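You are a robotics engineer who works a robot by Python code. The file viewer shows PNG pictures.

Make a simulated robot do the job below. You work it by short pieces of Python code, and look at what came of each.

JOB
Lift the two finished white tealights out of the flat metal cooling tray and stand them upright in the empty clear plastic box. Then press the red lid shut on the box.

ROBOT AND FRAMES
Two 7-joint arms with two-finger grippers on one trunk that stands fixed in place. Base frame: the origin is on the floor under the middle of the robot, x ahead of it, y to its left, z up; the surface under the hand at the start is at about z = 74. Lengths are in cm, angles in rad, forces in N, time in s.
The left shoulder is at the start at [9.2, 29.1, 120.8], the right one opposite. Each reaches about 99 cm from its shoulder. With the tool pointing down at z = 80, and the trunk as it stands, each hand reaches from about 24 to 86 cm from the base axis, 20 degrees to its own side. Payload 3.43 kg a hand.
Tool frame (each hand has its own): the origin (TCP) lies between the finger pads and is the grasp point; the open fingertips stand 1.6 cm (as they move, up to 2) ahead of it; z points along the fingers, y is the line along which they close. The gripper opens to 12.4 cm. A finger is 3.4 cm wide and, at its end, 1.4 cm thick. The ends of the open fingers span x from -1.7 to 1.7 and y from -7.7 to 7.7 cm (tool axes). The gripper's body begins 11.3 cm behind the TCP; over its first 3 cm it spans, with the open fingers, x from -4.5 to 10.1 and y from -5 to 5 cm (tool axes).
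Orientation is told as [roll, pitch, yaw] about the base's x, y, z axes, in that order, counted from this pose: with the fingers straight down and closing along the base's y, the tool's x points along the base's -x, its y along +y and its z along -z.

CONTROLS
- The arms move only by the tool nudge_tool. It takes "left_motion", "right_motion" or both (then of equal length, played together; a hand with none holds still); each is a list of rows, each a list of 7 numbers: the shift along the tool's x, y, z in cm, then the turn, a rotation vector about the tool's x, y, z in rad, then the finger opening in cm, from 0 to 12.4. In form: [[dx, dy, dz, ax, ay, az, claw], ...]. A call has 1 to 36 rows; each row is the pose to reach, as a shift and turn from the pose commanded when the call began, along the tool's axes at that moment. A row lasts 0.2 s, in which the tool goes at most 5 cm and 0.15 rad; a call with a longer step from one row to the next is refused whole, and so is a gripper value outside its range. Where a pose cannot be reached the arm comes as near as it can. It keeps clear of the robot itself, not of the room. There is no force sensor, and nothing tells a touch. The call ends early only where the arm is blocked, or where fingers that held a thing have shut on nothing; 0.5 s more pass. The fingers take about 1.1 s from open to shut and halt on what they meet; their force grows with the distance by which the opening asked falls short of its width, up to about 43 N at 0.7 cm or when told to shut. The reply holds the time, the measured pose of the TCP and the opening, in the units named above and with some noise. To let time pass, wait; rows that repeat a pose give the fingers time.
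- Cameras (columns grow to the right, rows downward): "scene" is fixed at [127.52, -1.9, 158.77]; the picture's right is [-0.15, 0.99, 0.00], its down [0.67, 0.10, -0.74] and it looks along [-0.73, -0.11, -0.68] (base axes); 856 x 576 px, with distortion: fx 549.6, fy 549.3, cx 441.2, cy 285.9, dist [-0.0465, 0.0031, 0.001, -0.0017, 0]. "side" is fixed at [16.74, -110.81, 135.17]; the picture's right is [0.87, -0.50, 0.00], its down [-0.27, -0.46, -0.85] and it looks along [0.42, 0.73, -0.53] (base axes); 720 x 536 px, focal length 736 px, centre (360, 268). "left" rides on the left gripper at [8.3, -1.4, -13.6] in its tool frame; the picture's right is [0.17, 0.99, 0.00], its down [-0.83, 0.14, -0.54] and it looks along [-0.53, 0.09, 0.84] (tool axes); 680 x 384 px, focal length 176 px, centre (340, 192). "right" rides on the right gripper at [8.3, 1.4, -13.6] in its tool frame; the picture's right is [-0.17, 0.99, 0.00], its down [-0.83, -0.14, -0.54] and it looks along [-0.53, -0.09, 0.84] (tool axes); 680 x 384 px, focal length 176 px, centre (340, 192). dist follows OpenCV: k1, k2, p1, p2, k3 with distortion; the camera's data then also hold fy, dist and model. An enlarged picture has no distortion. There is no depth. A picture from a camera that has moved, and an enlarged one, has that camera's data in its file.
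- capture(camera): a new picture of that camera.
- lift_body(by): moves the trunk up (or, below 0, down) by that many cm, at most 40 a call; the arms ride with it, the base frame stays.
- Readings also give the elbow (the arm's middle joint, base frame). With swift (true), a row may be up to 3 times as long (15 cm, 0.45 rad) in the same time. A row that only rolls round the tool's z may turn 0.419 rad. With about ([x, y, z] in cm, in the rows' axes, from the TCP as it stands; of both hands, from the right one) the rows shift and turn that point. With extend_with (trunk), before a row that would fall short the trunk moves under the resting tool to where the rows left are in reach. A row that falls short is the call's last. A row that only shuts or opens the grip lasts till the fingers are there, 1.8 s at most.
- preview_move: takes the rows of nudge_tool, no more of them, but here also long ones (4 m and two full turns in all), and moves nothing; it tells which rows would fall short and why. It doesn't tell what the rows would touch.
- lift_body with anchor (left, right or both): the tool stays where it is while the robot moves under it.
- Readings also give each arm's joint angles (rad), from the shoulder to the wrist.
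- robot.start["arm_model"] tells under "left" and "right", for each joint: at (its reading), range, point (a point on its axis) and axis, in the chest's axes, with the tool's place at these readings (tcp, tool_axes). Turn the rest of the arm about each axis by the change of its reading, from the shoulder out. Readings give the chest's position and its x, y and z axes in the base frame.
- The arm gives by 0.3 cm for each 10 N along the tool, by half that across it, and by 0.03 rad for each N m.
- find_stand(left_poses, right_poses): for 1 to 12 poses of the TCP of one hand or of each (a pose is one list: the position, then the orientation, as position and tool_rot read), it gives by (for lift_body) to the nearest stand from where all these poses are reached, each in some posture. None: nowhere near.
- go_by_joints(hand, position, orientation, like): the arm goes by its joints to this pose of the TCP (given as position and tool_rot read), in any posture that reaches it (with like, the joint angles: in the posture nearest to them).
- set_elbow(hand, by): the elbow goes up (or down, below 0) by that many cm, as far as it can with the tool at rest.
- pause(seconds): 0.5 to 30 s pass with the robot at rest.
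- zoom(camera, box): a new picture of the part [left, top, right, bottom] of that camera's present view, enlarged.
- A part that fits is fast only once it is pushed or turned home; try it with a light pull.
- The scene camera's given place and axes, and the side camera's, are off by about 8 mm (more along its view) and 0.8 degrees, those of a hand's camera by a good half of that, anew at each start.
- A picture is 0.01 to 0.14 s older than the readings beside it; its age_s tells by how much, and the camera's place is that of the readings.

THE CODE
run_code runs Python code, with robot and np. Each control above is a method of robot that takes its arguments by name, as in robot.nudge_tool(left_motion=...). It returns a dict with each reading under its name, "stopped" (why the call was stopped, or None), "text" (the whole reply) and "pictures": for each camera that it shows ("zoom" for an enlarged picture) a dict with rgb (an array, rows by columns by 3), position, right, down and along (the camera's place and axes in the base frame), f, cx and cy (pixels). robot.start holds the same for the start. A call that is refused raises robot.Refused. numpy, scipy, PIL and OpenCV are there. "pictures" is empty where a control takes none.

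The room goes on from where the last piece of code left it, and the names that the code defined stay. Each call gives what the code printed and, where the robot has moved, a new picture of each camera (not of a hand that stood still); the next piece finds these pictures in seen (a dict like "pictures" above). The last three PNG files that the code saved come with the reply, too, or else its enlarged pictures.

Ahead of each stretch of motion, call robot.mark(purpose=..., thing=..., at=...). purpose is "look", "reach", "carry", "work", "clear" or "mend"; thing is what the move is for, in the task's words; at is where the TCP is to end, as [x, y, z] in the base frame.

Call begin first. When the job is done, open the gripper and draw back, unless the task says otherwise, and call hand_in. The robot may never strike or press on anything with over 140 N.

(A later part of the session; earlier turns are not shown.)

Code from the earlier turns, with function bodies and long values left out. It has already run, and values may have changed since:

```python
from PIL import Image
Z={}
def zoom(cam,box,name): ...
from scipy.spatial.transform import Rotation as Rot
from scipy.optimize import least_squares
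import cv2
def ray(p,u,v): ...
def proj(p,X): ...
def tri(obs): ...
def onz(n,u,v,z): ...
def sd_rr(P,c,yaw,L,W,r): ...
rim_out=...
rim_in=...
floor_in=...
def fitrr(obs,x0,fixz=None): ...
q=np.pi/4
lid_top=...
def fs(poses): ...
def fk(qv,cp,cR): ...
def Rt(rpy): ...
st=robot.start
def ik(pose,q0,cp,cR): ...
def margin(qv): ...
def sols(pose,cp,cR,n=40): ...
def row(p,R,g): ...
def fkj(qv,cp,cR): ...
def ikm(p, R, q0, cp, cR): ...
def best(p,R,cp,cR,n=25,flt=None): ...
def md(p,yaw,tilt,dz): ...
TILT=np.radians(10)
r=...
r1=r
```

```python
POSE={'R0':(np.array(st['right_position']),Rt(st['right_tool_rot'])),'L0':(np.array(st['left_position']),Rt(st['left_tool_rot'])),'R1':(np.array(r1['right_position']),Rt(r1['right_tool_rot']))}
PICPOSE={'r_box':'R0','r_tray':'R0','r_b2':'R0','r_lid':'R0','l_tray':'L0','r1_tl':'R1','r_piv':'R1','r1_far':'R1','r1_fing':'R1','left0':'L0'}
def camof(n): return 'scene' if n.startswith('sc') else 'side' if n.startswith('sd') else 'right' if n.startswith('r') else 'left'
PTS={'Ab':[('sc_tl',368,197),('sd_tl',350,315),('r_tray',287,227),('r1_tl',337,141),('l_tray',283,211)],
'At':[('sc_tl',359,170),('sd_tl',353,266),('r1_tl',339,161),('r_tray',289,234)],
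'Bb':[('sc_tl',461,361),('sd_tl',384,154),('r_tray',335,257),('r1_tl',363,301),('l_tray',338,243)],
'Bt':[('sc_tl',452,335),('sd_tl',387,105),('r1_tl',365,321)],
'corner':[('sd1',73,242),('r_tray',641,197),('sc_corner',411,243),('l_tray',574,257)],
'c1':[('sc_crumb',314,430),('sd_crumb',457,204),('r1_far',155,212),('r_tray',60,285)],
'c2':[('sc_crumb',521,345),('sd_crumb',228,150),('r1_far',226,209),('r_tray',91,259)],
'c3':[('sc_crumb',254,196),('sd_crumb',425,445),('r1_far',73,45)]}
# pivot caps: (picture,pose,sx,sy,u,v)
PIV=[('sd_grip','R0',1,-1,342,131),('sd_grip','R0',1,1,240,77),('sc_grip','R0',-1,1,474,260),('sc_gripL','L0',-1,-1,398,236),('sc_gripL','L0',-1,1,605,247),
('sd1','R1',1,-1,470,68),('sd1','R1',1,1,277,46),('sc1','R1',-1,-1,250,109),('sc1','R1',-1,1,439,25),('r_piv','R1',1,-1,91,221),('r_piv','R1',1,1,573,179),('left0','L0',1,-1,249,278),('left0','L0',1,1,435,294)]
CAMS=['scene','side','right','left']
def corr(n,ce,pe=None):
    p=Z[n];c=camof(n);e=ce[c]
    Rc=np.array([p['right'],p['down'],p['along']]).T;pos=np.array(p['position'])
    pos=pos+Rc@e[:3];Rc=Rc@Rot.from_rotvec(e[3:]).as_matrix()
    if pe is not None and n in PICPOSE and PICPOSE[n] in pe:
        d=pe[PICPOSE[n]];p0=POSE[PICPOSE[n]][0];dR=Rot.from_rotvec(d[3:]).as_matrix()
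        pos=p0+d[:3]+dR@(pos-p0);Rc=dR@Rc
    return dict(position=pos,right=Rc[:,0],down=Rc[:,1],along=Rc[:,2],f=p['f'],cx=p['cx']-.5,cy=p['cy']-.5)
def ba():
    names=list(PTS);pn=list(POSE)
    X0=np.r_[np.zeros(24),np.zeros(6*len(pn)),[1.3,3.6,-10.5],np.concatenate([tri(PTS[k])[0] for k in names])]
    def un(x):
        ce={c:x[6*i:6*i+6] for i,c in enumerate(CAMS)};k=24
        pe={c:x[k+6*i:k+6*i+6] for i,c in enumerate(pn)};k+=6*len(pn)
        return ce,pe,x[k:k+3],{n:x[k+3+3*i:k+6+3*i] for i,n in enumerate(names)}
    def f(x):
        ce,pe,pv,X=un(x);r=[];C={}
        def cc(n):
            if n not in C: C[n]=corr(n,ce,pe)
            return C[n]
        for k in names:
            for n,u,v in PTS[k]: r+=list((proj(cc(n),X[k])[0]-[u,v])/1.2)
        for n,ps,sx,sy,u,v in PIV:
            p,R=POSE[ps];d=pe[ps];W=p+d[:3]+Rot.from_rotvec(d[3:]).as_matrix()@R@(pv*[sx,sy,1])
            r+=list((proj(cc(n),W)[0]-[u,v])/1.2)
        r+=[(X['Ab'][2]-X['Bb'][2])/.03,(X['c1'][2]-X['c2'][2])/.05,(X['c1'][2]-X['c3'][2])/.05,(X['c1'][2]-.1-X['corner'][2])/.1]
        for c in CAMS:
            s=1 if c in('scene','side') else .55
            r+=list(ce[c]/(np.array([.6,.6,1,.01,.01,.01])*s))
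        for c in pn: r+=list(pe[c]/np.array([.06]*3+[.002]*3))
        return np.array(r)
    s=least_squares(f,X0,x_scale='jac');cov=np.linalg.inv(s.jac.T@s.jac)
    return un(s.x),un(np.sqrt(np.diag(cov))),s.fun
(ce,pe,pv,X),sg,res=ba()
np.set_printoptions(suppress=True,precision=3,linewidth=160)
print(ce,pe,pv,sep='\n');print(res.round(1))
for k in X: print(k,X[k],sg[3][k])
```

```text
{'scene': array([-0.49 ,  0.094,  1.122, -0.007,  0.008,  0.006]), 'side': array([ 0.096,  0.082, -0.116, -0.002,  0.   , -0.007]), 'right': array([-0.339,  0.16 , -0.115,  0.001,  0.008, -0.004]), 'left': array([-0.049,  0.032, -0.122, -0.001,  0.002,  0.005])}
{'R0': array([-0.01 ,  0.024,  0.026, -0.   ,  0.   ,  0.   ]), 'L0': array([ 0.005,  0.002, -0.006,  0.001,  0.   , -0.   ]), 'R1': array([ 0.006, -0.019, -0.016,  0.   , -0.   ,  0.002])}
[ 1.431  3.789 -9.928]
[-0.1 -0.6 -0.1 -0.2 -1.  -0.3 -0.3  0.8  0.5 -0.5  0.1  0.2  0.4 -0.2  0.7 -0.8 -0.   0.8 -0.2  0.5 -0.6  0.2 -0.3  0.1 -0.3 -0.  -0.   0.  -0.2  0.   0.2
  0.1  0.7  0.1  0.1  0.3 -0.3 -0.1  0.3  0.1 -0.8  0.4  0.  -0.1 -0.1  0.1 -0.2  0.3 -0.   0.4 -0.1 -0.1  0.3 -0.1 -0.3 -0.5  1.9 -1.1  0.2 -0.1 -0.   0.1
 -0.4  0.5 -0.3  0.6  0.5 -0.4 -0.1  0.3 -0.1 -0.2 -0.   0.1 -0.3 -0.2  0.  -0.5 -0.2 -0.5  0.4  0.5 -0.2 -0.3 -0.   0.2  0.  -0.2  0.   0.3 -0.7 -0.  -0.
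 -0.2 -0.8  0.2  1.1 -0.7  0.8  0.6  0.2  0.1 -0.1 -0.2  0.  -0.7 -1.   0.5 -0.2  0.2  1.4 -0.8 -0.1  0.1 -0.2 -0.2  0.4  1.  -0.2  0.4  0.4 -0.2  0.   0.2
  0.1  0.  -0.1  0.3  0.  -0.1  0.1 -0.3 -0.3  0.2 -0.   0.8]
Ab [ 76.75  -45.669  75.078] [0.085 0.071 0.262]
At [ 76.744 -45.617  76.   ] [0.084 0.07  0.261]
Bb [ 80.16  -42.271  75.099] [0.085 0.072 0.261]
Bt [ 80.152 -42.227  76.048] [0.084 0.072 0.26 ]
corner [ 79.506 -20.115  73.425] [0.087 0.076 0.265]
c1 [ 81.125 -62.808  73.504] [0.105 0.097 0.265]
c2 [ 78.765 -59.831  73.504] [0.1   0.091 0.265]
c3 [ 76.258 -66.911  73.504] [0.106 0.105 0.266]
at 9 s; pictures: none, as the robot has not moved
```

```python
def CC(n): return corr(n,ce,pe)
def onzc(n,u,v,z): return onz(CC(n),u,v,z)
def overlay(n,polys,name=None,crop=None,scale=1):
    im=Z[n]['rgb'].copy()
    if crop is None: crop=(0,0,im.shape[1],im.shape[0])
    im=np.ascontiguousarray(cv2.resize(im[crop[1]:crop[3],crop[0]:crop[2]],None,fx=scale,fy=scale,interpolation=cv2.INTER_CUBIC))
    for Pp,col in polys:
        uv=(proj(CC(n),Pp)+.5-crop[:2])*scale-.5
        cv2.polylines(im,[(uv*16).astype(np.int32)],False,col,1,cv2.LINE_AA,4)
    Image.fromarray(im).save((name or 'ov_'+n)+'.png')
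def tw(ps,Pp):
    p,R=POSE[ps];d=pe.get(ps,np.zeros(6));return p+d[:3]+np.array(Pp)@(Rot.from_rotvec(d[3:]).as_matrix()@R).T
def tips(ps):
    out=[]
    for s in(-1,1):
        out.append((tw(ps,[[-1.7,s*6.3,1.6],[1.7,s*6.3,1.6],[1.7,s*7.7,1.6],[-1.7,s*7.7,1.6],[-1.7,s*6.3,1.6]]),(255,255,0)))
        out.append((tw(ps,[[-1.7,s*7.0,1.6],[1.7,s*7.0,1.6]]),(255,0,255)))
        out.append((tw(ps,[[-1.7,s*6.2,0],[1.7,s*6.2,0]]),(255,0,0)))
        for xx in (-1.1,1.1):
            a=np.linspace(0,2*np.pi,40);out.append((tw(ps,np.c_[xx+0*a,s*7+.7*np.cos(a),.9+.7*np.sin(a)]),(0,255,255)))
    return out
overlay('sd_grip',tips('R0'),crop=(180,240,520,536),scale=2.5)
overlay('sd1',tips('R1'),crop=(150,130,570,330),scale=2.2)
overlay('sc_gripL',tips('L0'),crop=(150,380,620,560),scale=2)
def fitrr(obs,x0,fixz=None):
    def f(x):
        z=x[6] if fixz is None else fixz
        r=[]
        for n,pts in obs.items():
            c=CC(n);Pp=np.array([onz(c,u,v,z) for u,v in pts])
            r+=list(sd_rr(Pp,x[:2],x[2],x[3],x[4],x[5]))
        return np.array(r)
    s=least_squares(f,x0); return s.x.round(3),np.sqrt(np.mean(s.fun**2)).round(3)
for nm,o,z in (('out',rim_out,80),('in',rim_in,80),('floor',floor_in,74)):
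    x,e=fitrr(o,[57,-56,.78,15,9,2,z]);print(nm,x,e)
    for n in o: print('  ',n,fitrr({n:o[n]},x,fixz=x[6]))
x,e=fitrr(lid_top,[55,-72,.78,16,9,2,75.5]);print(x,e)
for n in ('sc_lid','r_lid'): print(n,fitrr({n:lid_top[n]},x,fixz=x[6]))
```

```text
out [ 55.99  -57.253   0.789  16.484   9.04    2.55   79.21 ] 0.085
   sc_b2 (array([ 55.965, -57.278,   0.782,  16.582,   8.956,   2.49 ,  79.21 ]), np.float64(0.021))
   sd_b2 (array([ 55.971, -57.286,   0.791,  16.646,   9.019,   2.509,  79.21 ]), np.float64(0.035))
   r_b2 (array([ 56.025, -57.203,   0.793,  16.2  ,   9.174,   2.634,  79.21 ]), np.float64(0.035))
in [ 55.95  -57.268   0.792  14.806   7.989   2.068  79.182] 0.089
   sc_b2 (array([ 55.946, -57.278,   0.797,  14.672,   7.906,   1.99 ,  79.182]), np.float64(0.035))
   sd_b2 (array([ 55.924, -57.296,   0.782,  14.583,   8.036,   1.979,  79.182]), np.float64(0.025))
   r_b2 (array([ 55.98 , -57.23 ,   0.798,  15.221,   8.043,   2.299,  79.182]), np.float64(0.04))
floor [ 55.967 -57.27    0.789  13.333   6.349   1.659  73.57 ] 0.07
   sc_b2 (array([ 55.948, -57.258,   0.796,  13.322,   6.267,   1.559,  73.57 ]), np.float64(0.062))
   sd_b2 (array([ 55.965, -57.284,   0.781,  13.154,   6.402,   1.58 ,  73.57 ]), np.float64(0.031))
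   r_b2 (array([ 56.049, -57.307,   0.789,  13.66 ,   6.231,   1.983,  73.57 ]), np.float64(0.015))
[ 53.864 -73.563   0.78   16.751   9.657   2.733  74.949] 0.065
sc_lid (array([ 53.864, -73.561,   0.788,  16.737,   9.721,   2.709,  74.949]), np.float64(0.043))
r_lid (array([ 53.88 , -73.579,   0.765,  16.724,   9.528,   2.653,  74.949]), np.float64(0.055))
at 9 s; pictures: ov_sd_grip.png, ov_sd1.png, ov_sc_gripL.png
```

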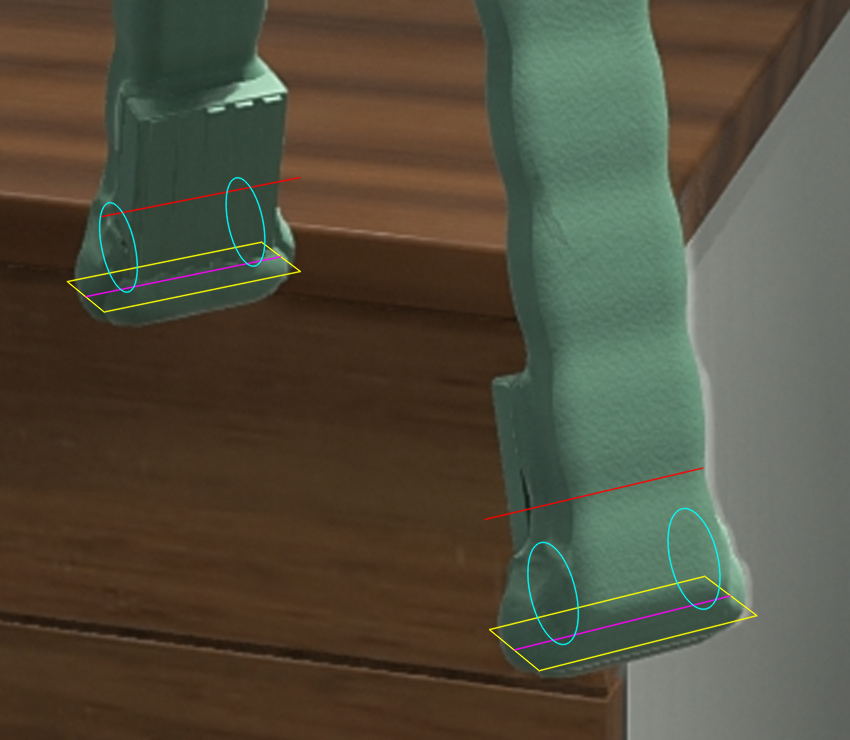

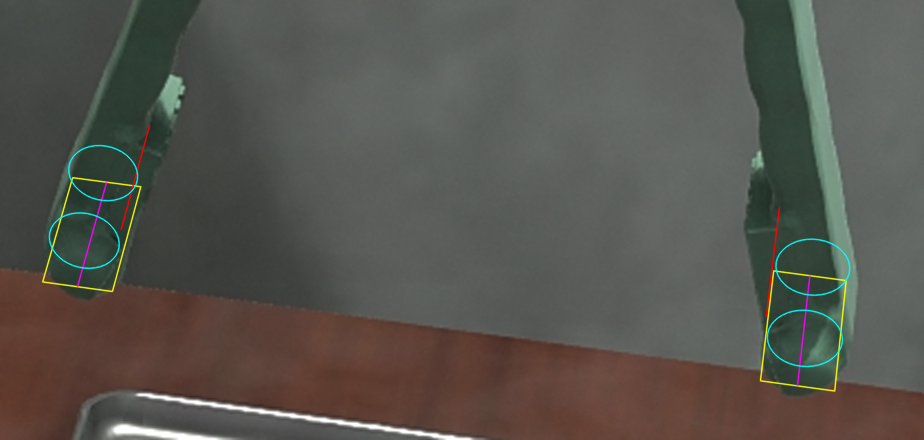

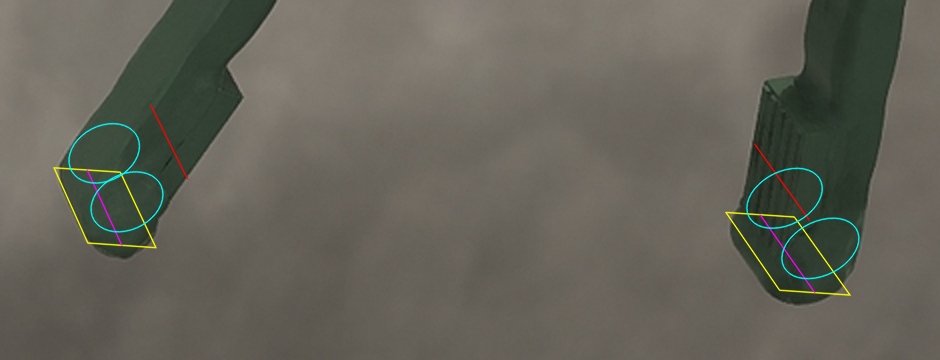

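```python
def ba(pvz=-10.5):
    names=list(PTS);pn=list(POSE)
    X0=np.r_[np.zeros(24),np.zeros(6*len(pn)),[1.3,3.6,-10.5],np.concatenate([tri(PTS[k])[0] for k in names])]
    def un(x):
        ce={c:x[6*i:6*i+6] for i,c in enumerate(CAMS)};k=24
        pe={c:x[k+6*i:k+6*i+6] for i,c in enumerate(pn)};k+=6*len(pn)
        return ce,pe,x[k:k+3],{n:x[k+3+3*i:k+6+3*i] for i,n in enumerate(names)}
    def f(x):
        ce,pe,pv,X=un(x);r=[];C={}
        def cc(n):
            if n not in C: C[n]=corr(n,ce,pe)
            return C[n]
        for k in names:
            for n,u,v in PTS[k]: r+=list((proj(cc(n),X[k])[0]-[u,v])/1.2)
        for n,ps,sx,sy,u,v in PIV:
            p,R=POSE[ps];d=pe[ps];W=p+d[:3]+Rot.from_rotvec(d[3:]).as_matrix()@R@(pv*[sx,sy,1])
            r+=list((proj(cc(n),W)[0]-[u,v])/1.2)
        r+=[(pv[2]-pvz)/.02,(X['Ab'][2]-X['Bb'][2])/.03,(X['c1'][2]-X['c2'][2])/.05,(X['c1'][2]-X['c3'][2])/.05,(X['c1'][2]-.1-X['corner'][2])/.1]
        for c in CAMS:
            s=1 if c in('scene','side') else .55
            r+=list(ce[c]/(np.array([.6,.6,1,.01,.01,.01])*s))
        for c in pn: r+=list(pe[c]/np.array([.06]*3+[.002]*3))
        return np.array(r)
    s=least_squares(f,X0,x_scale='jac');cov=np.linalg.inv(s.jac.T@s.jac)
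    return un(s.x),un(np.sqrt(np.diag(cov))),s.fun
(ce,pe,pv,X),sg,res=ba()
print(ce,pv,np.sum(res**2))
for k in X: print(k,X[k],sg[3][k])
for nm,o,z in (('out',rim_out,80),('in',rim_in,80),('floor',floor_in,74)):
    print(nm,fitrr(o,[57,-56,.78,15,9,2,z]))
print(fitrr(lid_top,[55,-72,.78,16,9,2,75.5]))
def circ(c,z,r):
    a=np.linspace(0,2*np.pi,60);return np.c_[c[0]+r*np.cos(a),c[1]+r*np.sin(a),z+0*a]
overlay('sd_grip',tips('R0'),crop=(180,240,520,536),scale=2.5)
overlay('sc_gripL',tips('L0'),crop=(150,380,620,560),scale=2)
overlay('sd_tl',[(circ(X[k],z,1.9),c) for k in('Ab','Bb') for z,c in((75.75,(255,0,0)),(74.25,(0,255,0)))])
```

```text
{'scene': array([-0.605, -0.273,  0.76 , -0.007,  0.009,  0.007]), 'side': array([ 0.032, -0.388, -0.474, -0.002,  0.001, -0.006]), 'right': array([-0.334,  0.462, -0.596,  0.002,  0.007, -0.004]), 'left': array([-0.041,  0.324, -0.604, -0.001,  0.002,  0.006])} [  1.443   3.787 -10.496] 32.27101004670324
Ab [ 76.69  -45.727  75.626] [0.081 0.066 0.109]
At [ 76.684 -45.675  76.549] [0.08  0.066 0.107]
Bb [ 80.103 -42.333  75.646] [0.082 0.067 0.108]
Bt [ 80.096 -42.289  76.595] [0.08  0.067 0.107]
corner [ 79.47  -20.176  73.972] [0.085 0.071 0.116]
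c1 [ 81.047 -62.871  74.048] [0.099 0.094 0.12 ]
c2 [ 78.69  -59.892  74.049] [0.095 0.087 0.119]
c3 [ 76.176 -66.97   74.05 ] [0.1   0.102 0.121]
out (array([ 55.924, -57.289,   0.788,  16.483,   9.04 ,   2.55 ,  79.772]), np.float64(0.087))
in (array([ 55.884, -57.304,   0.791,  14.806,   7.989,   2.069,  79.744]), np.float64(0.09))
floor (array([ 55.897, -57.306,   0.788,  13.334,   6.351,   1.66 ,  74.132]), np.float64(0.071))
(array([ 53.779, -73.598,   0.779,  16.75 ,   9.657,   2.733,  75.511]), np.float64(0.065))
at 9 s; pictures: ov_sd_grip.png, ov_sc_gripL.png, ov_sd_tl.png
```

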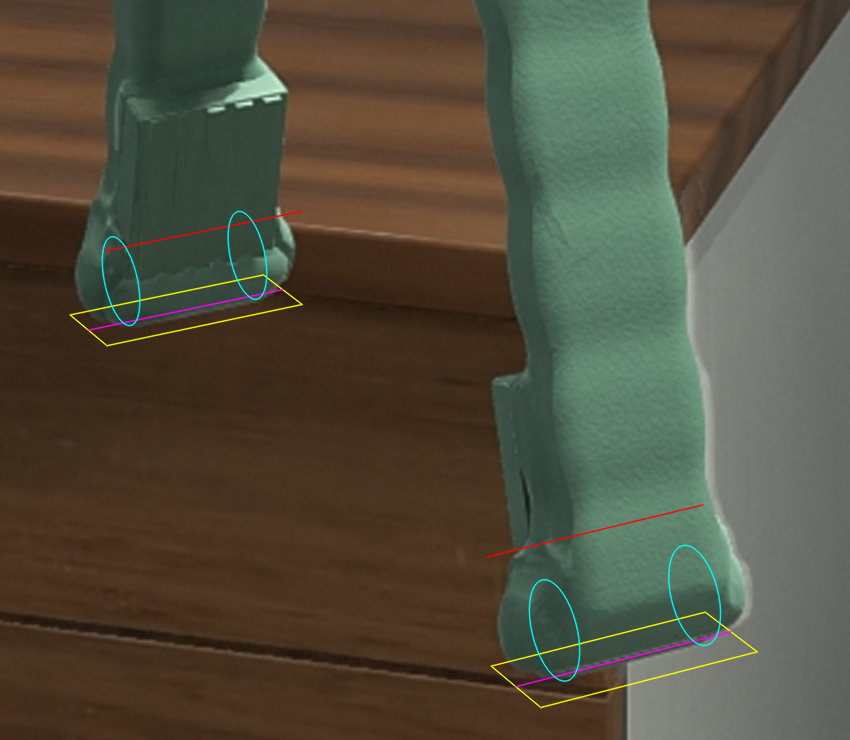

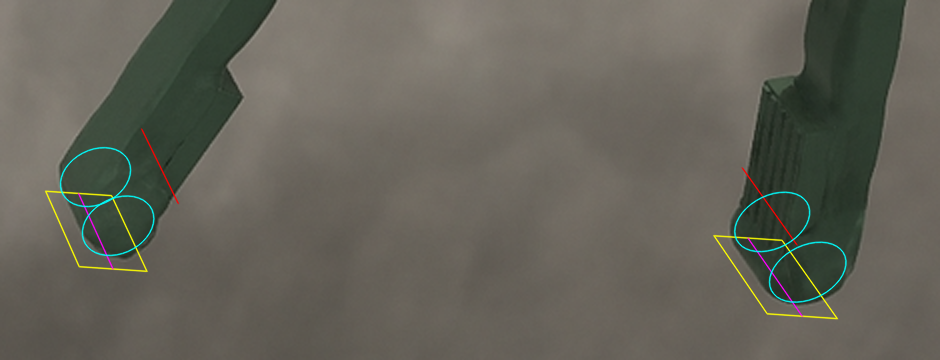

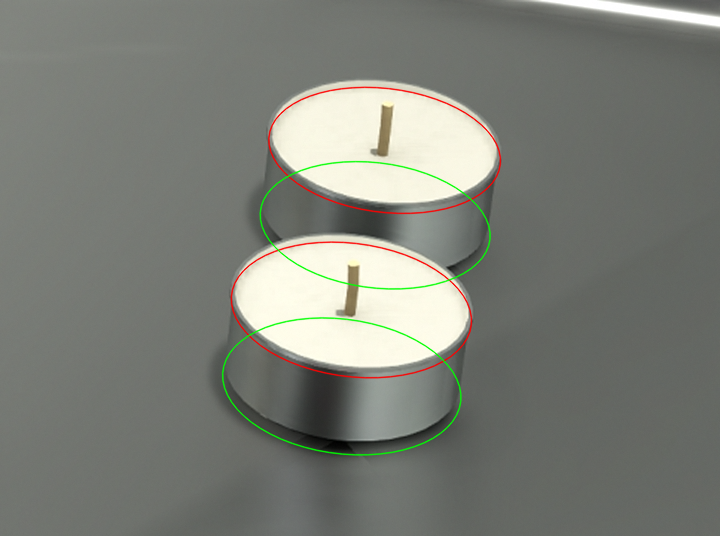

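```python
def wax_outline(n,seed,thr=190):
    im=Z[n]['rgb'].astype(float);m=((im[...,0]>thr)&(im[...,0]-im[...,2]>6)).astype(np.uint8)
    m=cv2.morphologyEx(m,cv2.MORPH_OPEN,np.ones((5,5),np.uint8))
    cs,_=cv2.findContours(m,cv2.RETR_EXTERNAL,cv2.CHAIN_APPROX_NONE)
    for c in cs:
        if cv2.pointPolygonTest(c,seed,False)>0: return c[::8,0]
rims={'A':{'sd_tl':[(230,294),(260,252),(335,234),(420,252),(474,312),(440,358),(370,371),(280,350)],'sc_tl':[(268,210),(300,145),(390,110),(445,128),(464,170),(430,236),(340,271),(285,250)],'r1_tl':[(261,143),(283,93),(337,71),(392,92),(414,143),(392,195),(337,216),(283,195)]},
'B':{'sd_tl':[(267,135),(295,96),(365,79),(450,97),(502,155),(470,195),(402,207),(315,188)],'sc_tl':[(360,378),(395,305),(485,271),(542,290),(559,332),(525,402),(435,441),(378,420)],'r1_tl':[(295,303),(315,262),(362,246),(412,262),(431,300),(410,342),(362,359),(315,343)]}}
bot={'sd_tl':[(240,398),(290,430),(355,441),(420,431),(452,408)],'sc_tl':[(305,289),(360,307),(410,294),(460,252)],'r1_tl':[(280,77),(335,49),(390,72)]}
TL={}
for k,o in rims.items():
    def f(x): return np.concatenate([[np.linalg.norm(onzc(n,u,v,x[2])[:2]-x[:2])-x[3] for u,v in pts] for n,pts in o.items()])
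    s=least_squares(f,np.r_[X[k+'b'],1.9]);TL[k]=s.x;print(k,s.x,np.sqrt(np.mean(s.fun**2)))
def f(x): return np.concatenate([[np.linalg.norm(onzc(n,u,v,x[0])[:2]-TL['A'][:2])-x[1] for u,v in pts] for n,pts in bot.items()])
s=least_squares(f,[74.3,1.85]);print('bottom',s.x,s.fun)
cmd={'p':np.array([75.8,-46.6,88]),'R':Rt([0,-TILT,q]),'g':12.4}
print(robot.preview_move(right_motion=[row([76.5,-45.9,76.7],Rt([0,-TILT,q]),6)])['text'])
print(robot.preview_move(right_motion=[row([76.5,-45.9,76.7],Rt([0,0,q]),6),row([76.5,-45.9,83],Rt([0,0,q]),6),row([55,-58,83],Rt([0,0,-q]),6)])['text'])
print(robot.preview_move(right_motion=[row([76.5,-45.9,76.7],Rt([0,-TILT,q]),6),row([54,-59.3,76],Rt([0,-TILT,-q]),6),row([54,-59.3,69.5],Rt([0,-TILT,-q]),6),row([54,-59.3,76],Rt([0,-TILT,-q]),6),row([80,-42,74],Rt([0,-TILT,-q]),6),row([80,-42,69.7],Rt([0,-TILT,-q]),6)])['text'])
```

```text
A [ 76.695 -45.706  75.877   1.922] 0.01914066806676111
B [ 80.082 -42.33   75.881   1.912] 0.02702999357640403
bottom [74.467  1.86 ] [ 0.013  0.03  -0.008  0.003  0.009  0.004 -0.009 -0.036 -0.042 -0.013  0.031  0.019]
every row is in reach
right hand would fall short: row 3 (row 3: the arm would meet the robot's body; short by 14.7 cm and 0.942 rad; another posture of the arm reaches the last pose; with extend_with the robot looks for a place from which the rows are in reach)
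every row is in reach
at 9 s; pictures: scene, side
```

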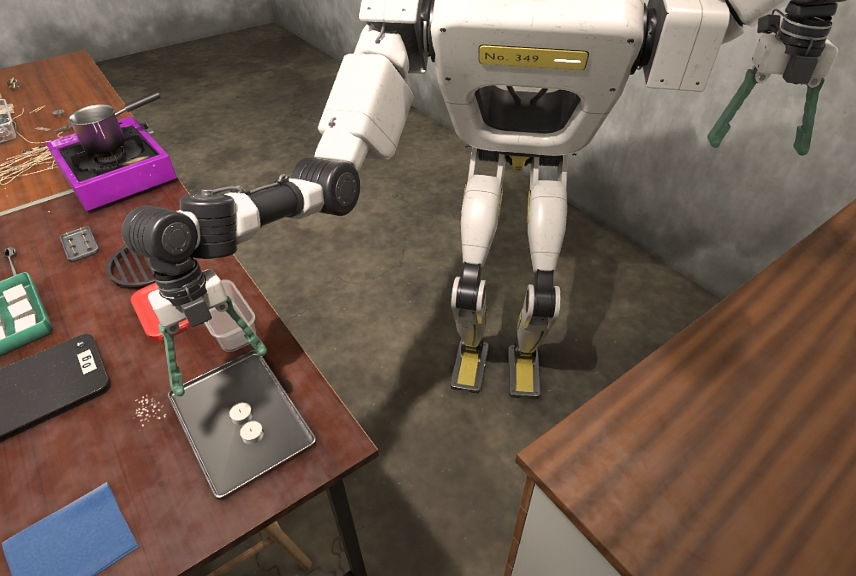

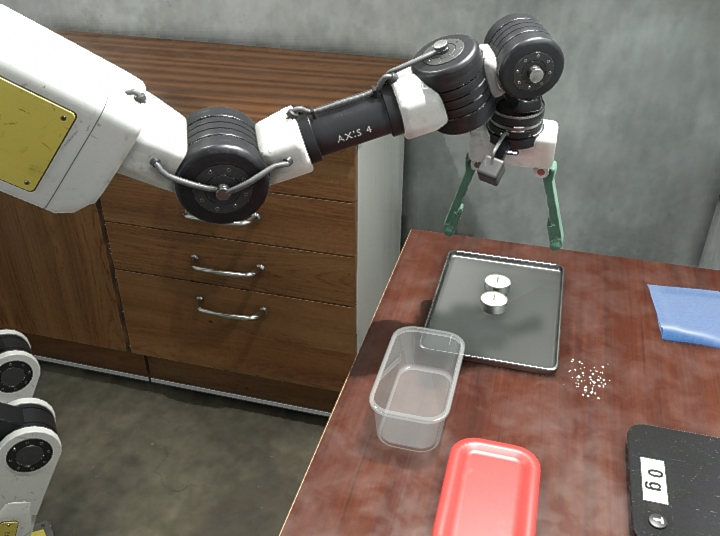

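```python
def play(ps,Rs,gs,**kw):
    rows=[[float(v) for v in row(p,R,g)] for p,R,g in zip(ps,Rs,gs)]
    r=robot.nudge_tool(right_motion=rows,**kw)
    cmd.update(p=np.array(ps[-1],float),R=Rs[-1],g=gs[-1])
    show(r);return r
def show(r):
    print('stopped',r['stopped'],'t',r['time_s']);print('pos',r['right_position'],'cmd',cmd['p'],'rot',r['right_tool_rot'],'gap',r['right_finger_gap']);print('q',r['right_joint angles'],'chest',r['chest position'])
    if r['stopped']: print(r['text'])
def ease(n): t=np.arange(1,n+1)/n; return t*t*(3-2*t)
def line(p,R=None,g=None,n=8,gfrac=1.0):
    R=cmd['R'] if R is None else R;g=cmd['g'] if g is None else g
    rv=Rot.from_matrix(R@cmd['R'].T).as_rotvec();s=ease(n);t=np.minimum(np.arange(1,n+1)/n/gfrac,1)
    return [cmd['p']+(np.array(p)-cmd['p'])*a for a in s],[Rot.from_rotvec(rv*a).as_matrix()@cmd['R'] for a in s],[cmd['g']+(g-cmd['g'])*a for a in t]
GA=np.array([76.54,-45.86,76.68])
robot.mark(purpose='reach',thing='first white tealight',at=GA.tolist())
r2=play(*line(GA,g=5.3,n=9,gfrac=.55))
zoom('side',[440,250,550,332],'sd2')
zoom('scene',[195,375,290,450],'sc2')
zoom('right',[270,120,410,200],'r2')
```

```text
stopped None t 11.3
pos [76.6, -45.84, 76.69] cmd [ 76.54 -45.86  76.68] rot [0.002, -0.176, 0.783] gap 5.3
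q [1.45, 0.166, 0.34, 0.831, 0.026, -1.637, -1.159] chest [7.45, 0.07, 122.03]
sd2 (536, 720, 3) {'position': array([  16.74, -110.81,  135.17]), 'right': array([ 0.866, -0.501,  0.   ]), 'down': array([-0.267, -0.461, -0.846]), 'along': array([ 0.424,  0.732, -0.533]), 'f': 4813.0, 'cx': -522.4, 'cy': 117.7, 'age_s': 0.123}
sc2 (575, 856, 3) {'position': array([127.52,  -1.9 , 158.77]), 'right': array([-0.152,  0.988,  0.   ]), 'down': array([ 0.669,  0.103, -0.736]), 'along': array([-0.727, -0.112, -0.677]), 'f': 4131.2, 'cx': 1932.5, 'cy': -672.4, 'age_s': 0.101}
r2 (384, 680, 3) {'position': array([ 68.18, -52.28,  88.48]), 'right': array([-0.581,  0.813,  0.03 ]), 'down': array([0.611, 0.412, 0.676]), 'along': array([ 0.537,  0.412, -0.736]), 'f': 845.1, 'cx': 340.0, 'cy': 345.6, 'age_s': 0.118}
at 11 s; pictures: scene, right, side, sd2.png, sc2.png, r2.png
```

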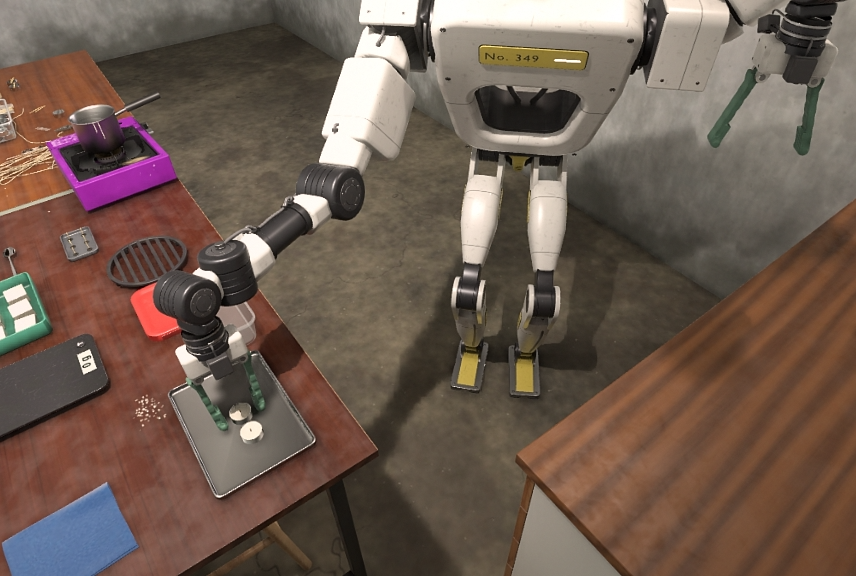

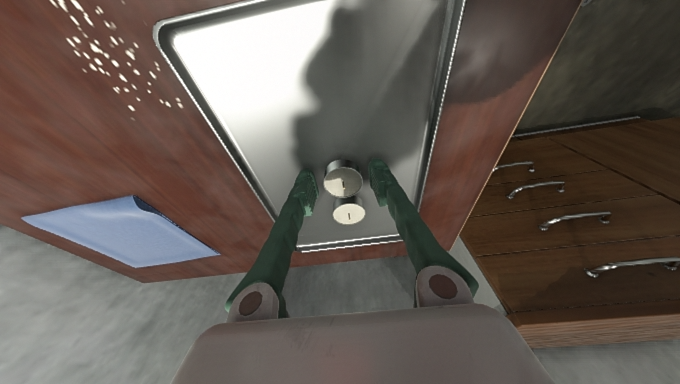

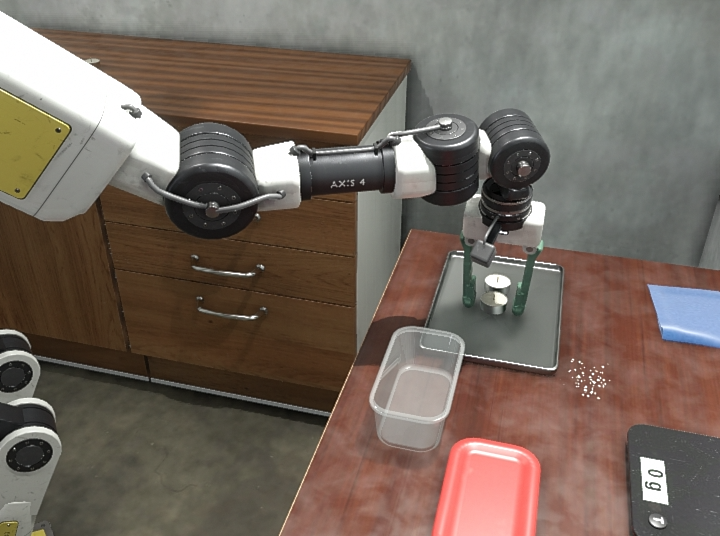

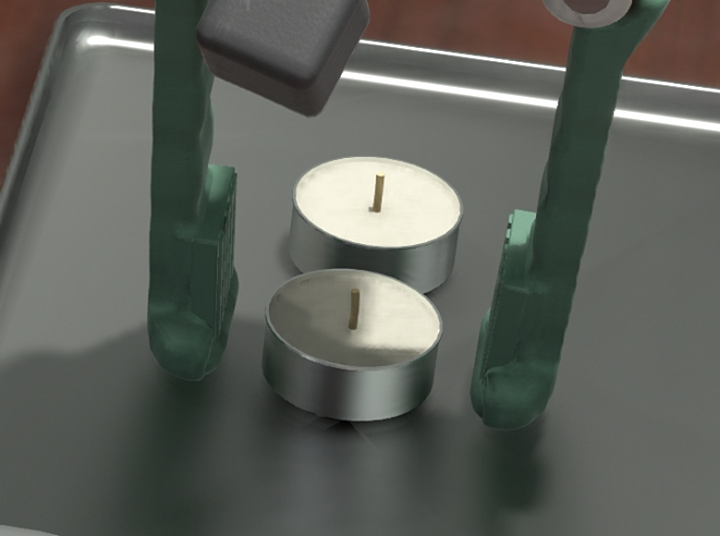

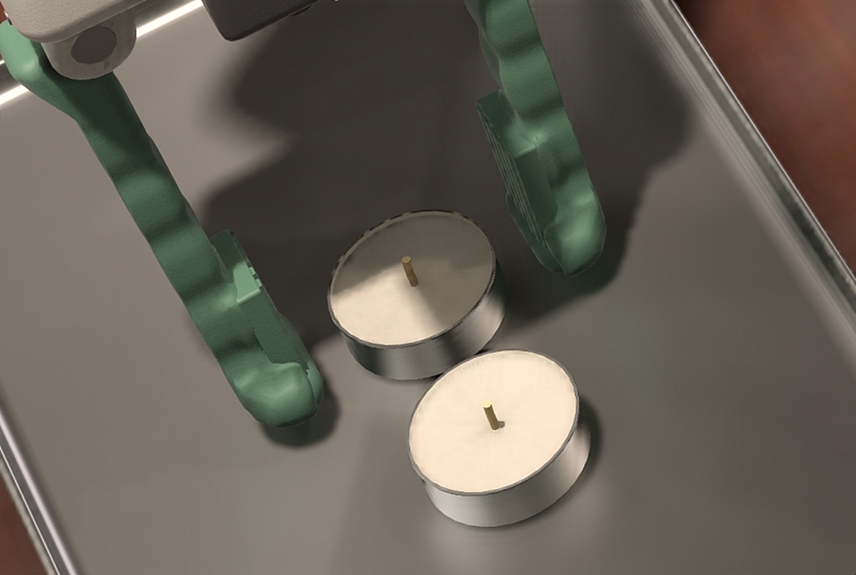

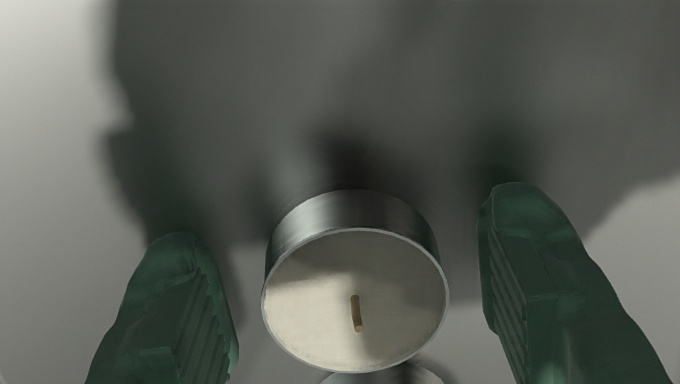

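```python
def grip(g,n=1): return play([cmd['p']]*n,[cmd['R']]*n,[g]*n)
r3=grip(3.35)
def reg(name,r,*pics):
    POSE[name]=(np.array(r['right_position']),Rt(r['right_tool_rot']))
    for n in pics: PICPOSE[n]=name
zoom('side',[440,250,550,332],'sd3');zoom('scene',[195,375,290,450],'sc3');zoom('right',[280,145,400,213],'r3')
reg('R3',r3,'r3')
def caps(ps,g):
    out=[];yc=g/2+.7;zc=-10.5+np.sqrt(11.84**2-(yc-3.79)**2);a=np.linspace(0,2*np.pi,40)
    for s in(-1,1):
        for xx in (-1.1,1.1): out.append((tw(ps,np.c_[xx+0*a,s*yc+.7*np.cos(a),zc+.7*np.sin(a)]),(0,255,255)))
    return out
for n in('sd3','sc3','r3'): overlay(n,caps('R3',r3['right_finger_gap'])+[(circ(TL['A'],75.88,1.92),(255,0,0))])
```

```text
stopped None t 11.8
pos [76.59, -45.83, 76.68] cmd [ 76.54 -45.86  76.68] rot [0.003, -0.176, 0.783] gap 3.71
q [1.45, 0.166, 0.34, 0.831, 0.026, -1.637, -1.159] chest [7.45, 0.07, 122.03]
sd3 (536, 720, 3) {'position': array([  16.74, -110.81,  135.17]), 'right': array([ 0.866, -0.501,  0.   ]), 'down': array([-0.267, -0.461, -0.846]), 'along': array([ 0.424,  0.732, -0.533]), 'f': 4813.0, 'cx': -522.4, 'cy': 117.7, 'age_s': 0.108}
sc3 (575, 856, 3) {'position': array([127.52,  -1.9 , 158.77]), 'right': array([-0.152,  0.988,  0.   ]), 'down': array([ 0.669,  0.103, -0.736]), 'along': array([-0.727, -0.112, -0.677]), 'f': 4131.2, 'cx': 1932.5, 'cy': -672.4, 'age_s': 0.12}
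r3 (384, 680, 3) {'position': array([ 68.18, -52.28,  88.47]), 'right': array([-0.581,  0.813,  0.031]), 'down': array([0.611, 0.411, 0.676]), 'along': array([ 0.537,  0.412, -0.736]), 'f': 994.3, 'cx': 340.0, 'cy': 265.4, 'age_s': 0.103}
at 12 s; pictures: scene, right, side, ov_sd3.png, ov_sc3.png, ov_r3.png
```

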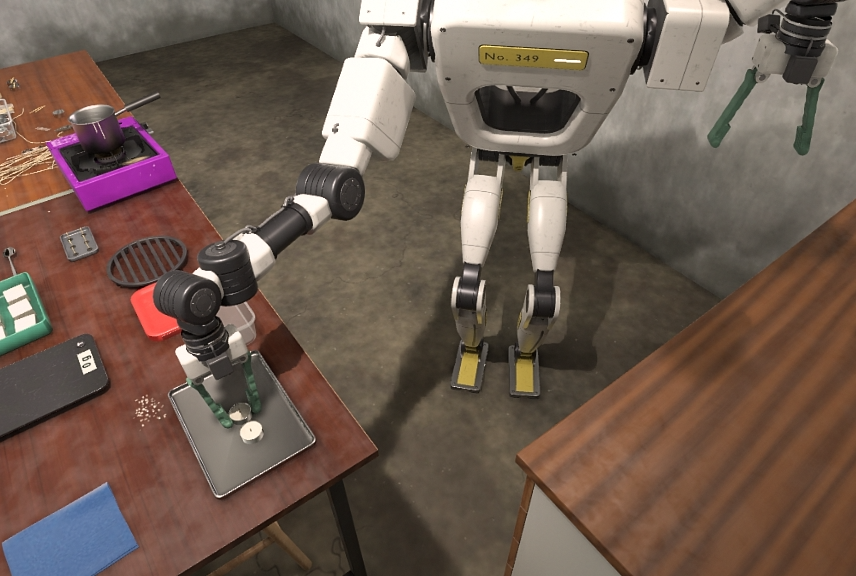

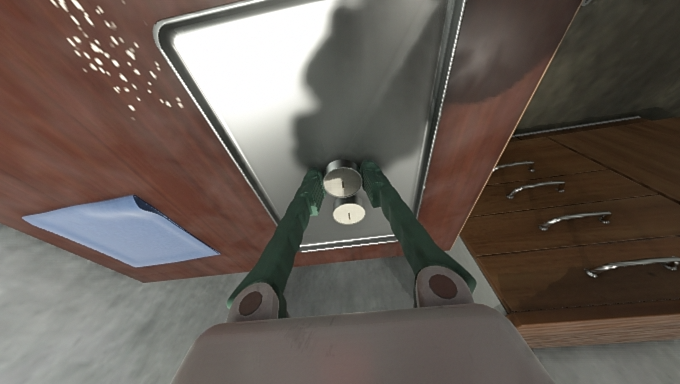

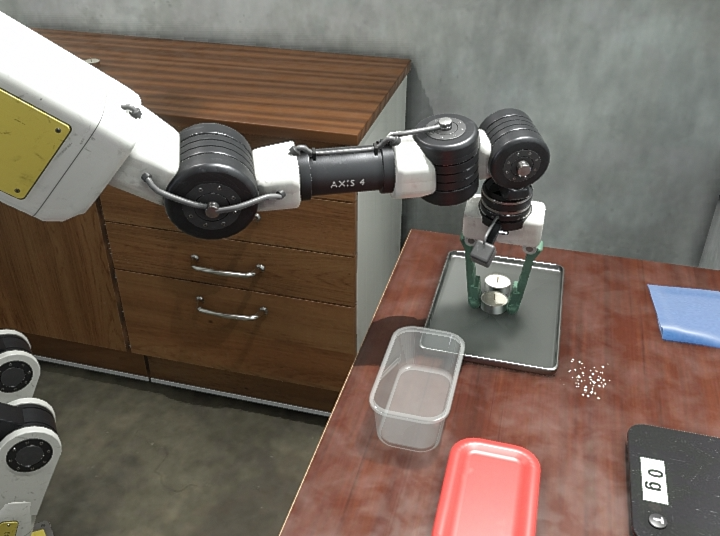

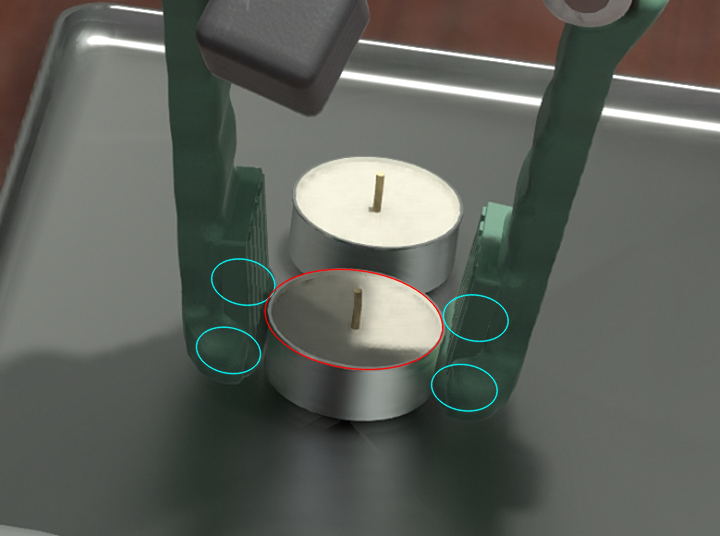

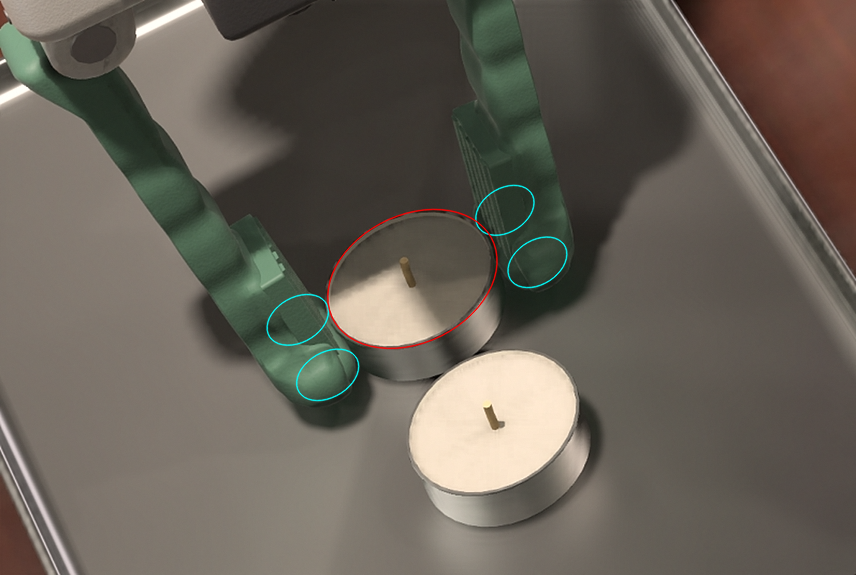

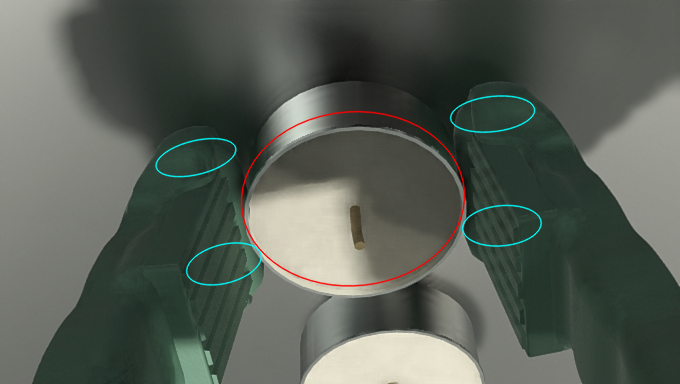

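```python
def ontoolx(n,ps,u,v,xx):
    o,d=ray(CC(n),u,v);p,R=POSE[ps];o=R.T@(o-p);d=R.T@d;return o+d*(xx-o[0])/d[0]
for n,pts,xx in (('sd3',[(190,368),(183,345),(183,320),(175,215),(168,100),(165,0)],1.2),('sd3',[(510,400),(521,370),(545,275),(575,170),(605,65)],1.1),('sc3',[(285,395),(258,358),(225,308),(160,205),(100,115)],-1.1),('sc3',[(573,255),(565,205),(545,125),(515,10)],0)):
    print(n,[ontoolx(n,'R3',u,v,xx)[1:].round(2).tolist() for u,v in pts])
BC=np.array([55.90,-57.30]);U=np.array([np.cos(.788),np.sin(.788)]);V=np.array([U[1],-U[0]])
robot.mark(purpose='carry',thing='first white tealight',at=[53.7,-59.2,76.5])
r4=robot.lift_body(by=7);cmd['p']=cmd['p']+[0,0,7];show(r4);print(r4['chest axes'],r4['left_position'])
zoom('right',[280,145,400,213],'r4');reg('R4',r4,'r4')
```

```text
sd3 [[3.34, 1.9], [3.53, 1.23], [3.58, 0.48], [3.94, -2.59], [4.28, -5.83], [4.5, -8.55]]
sd3 [[-3.56, 1.43], [-3.69, 0.48], [-3.88, -2.39], [-4.16, -5.46], [-4.42, -8.41]]
sc3 [[-3.53, 1.22], [-3.69, -0.16], [-3.84, -1.95], [-4.07, -5.47], [-4.32, -8.45]]
sc3 [[3.46, 2.62], [3.74, 1.08], [4.02, -1.43], [4.4, -4.96]]
stopped None t 13.3
pos [76.52, -45.92, 83.54] cmd [ 76.54 -45.86  83.68] rot [-0.003, -0.178, 0.785] gap 3.71
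q [1.429, 0.209, 0.363, 0.723, -0.347, -1.583, -0.827] chest [6.42, 0.04, 128.47]
[[0.8755, 0.0, -0.4833], [0.0, 1.0, 0.0], [0.4833, 0.0, 0.8755]] [40.86, 37.05, 123.64]
r4 (384, 680, 3) {'position': array([ 67.92, -52.38,  95.41]), 'right': array([-0.581,  0.813,  0.027]), 'down': array([0.609, 0.413, 0.677]), 'along': array([ 0.54 ,  0.41 , -0.735]), 'f': 994.3, 'cx': 340.0, 'cy': 265.4, 'age_s': 0.094}
at 13 s; pictures: scene, right, left, side, r4.png
```

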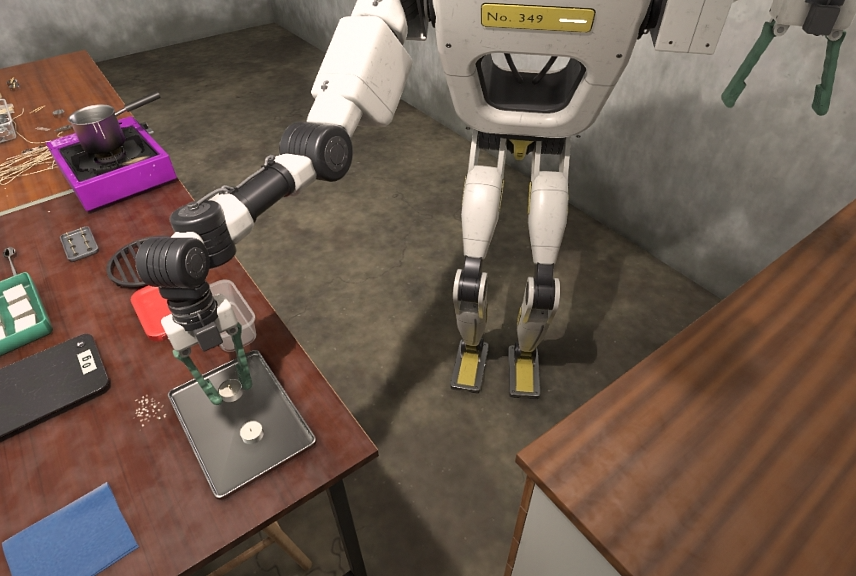

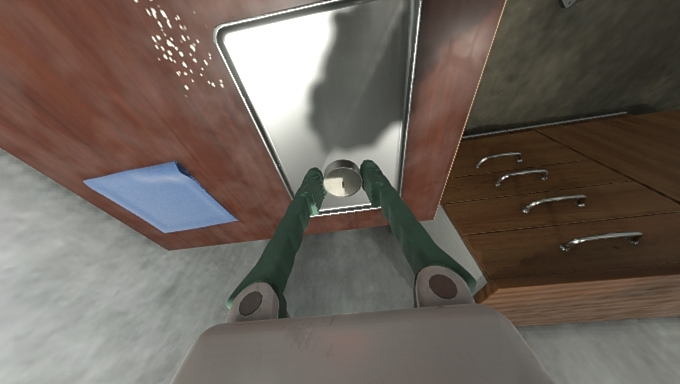

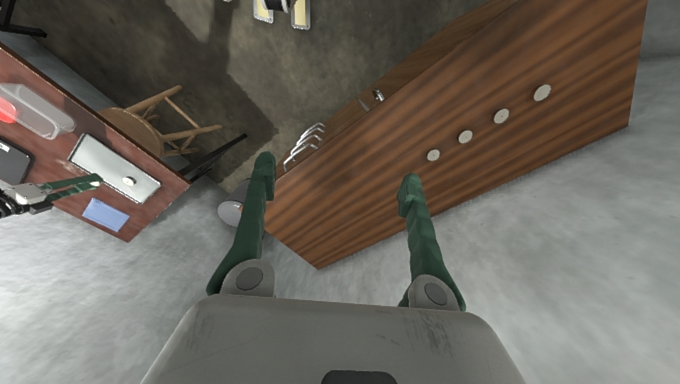

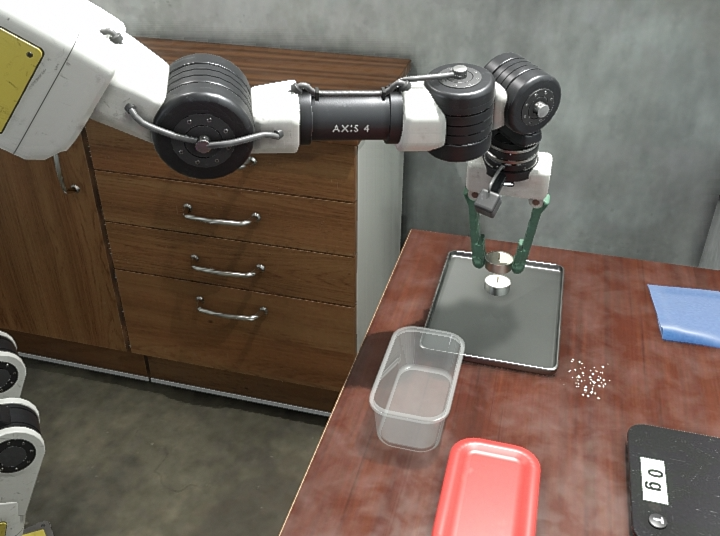

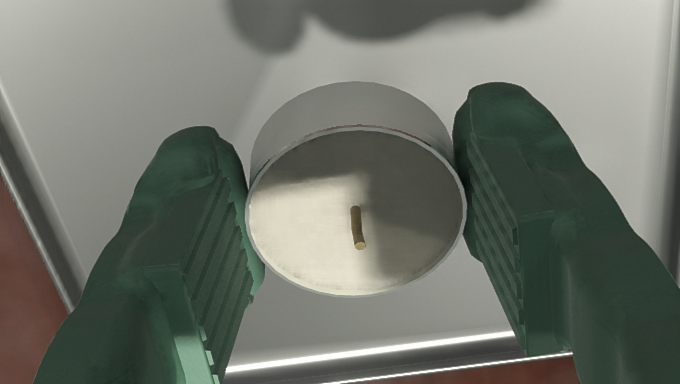

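```python
reg('R2',r2,'r2')
Z['r2full']=r2['pictures']['right'];PICPOSE['r2full']='R2'
Z['r4full']=seen['right'];PICPOSE['r4full']='R4'
PTS['Ab']+=[('r2',355,299)];PTS['At']+=[('r2',359,328)]
PTS['c1']+=[('r2full',131.5,108.5)];PTS['c2']+=[('r2full',180.5,105.5)];PTS['corner']+=[('r4full',434,220)]
PIV+=[('sc2','R2',-1,-1,92,44)]
(ce,pe,pv,X),sg,res=ba()
print(ce,pv,np.sum(res**2),res.round(1),pe)
for k in X: print(k,X[k],sg[3][k])
for nm,o,z in (('out',rim_out,80),('in',rim_in,80),('floor',floor_in,74)):
    print(nm,fitrr(o,[57,-56,.78,15,9,2,z]))
def uv(Pp): return np.array([(Pp[:2]-BC)@U,(Pp[:2]-BC)@V]).round(2)
print([uv(onzc('sd_b2',u,v,74.2)) for u,v in ((300,503),(385,513),(240,484))],[uv(onzc('sc_b2',u,v,74.2)) for u,v in ((550,506),(600,483),(500,529))])
p1=np.r_[BC-3.0*U-.16*V,76.47];RB=Rt([0,-TILT,.788-np.pi/2])
GB=np.r_[TL['B'][:2]-.2*V,76.68]
print(p1,GB)
print(robot.preview_move(right_motion=[row(np.r_[p1[:2],83.2],RB,3.35),row(p1,RB,3.35),row(np.r_[p1[:2],83.2],RB,3.35),row(GB+[0,0,4],RB,3.35),row(GB,RB,3.35)])['text'])
```

```text
Traceback (most recent call last):
  File "code28", line 3, in <module>
    Z['r2full']=r2['pictures']['right'];PICPOSE['r2full']='R2'
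                ~~~~~~~~~~~~~~^^^^^^^^^
KeyError: 'right'
at 13 s; pictures: none, as the robot has not moved
```

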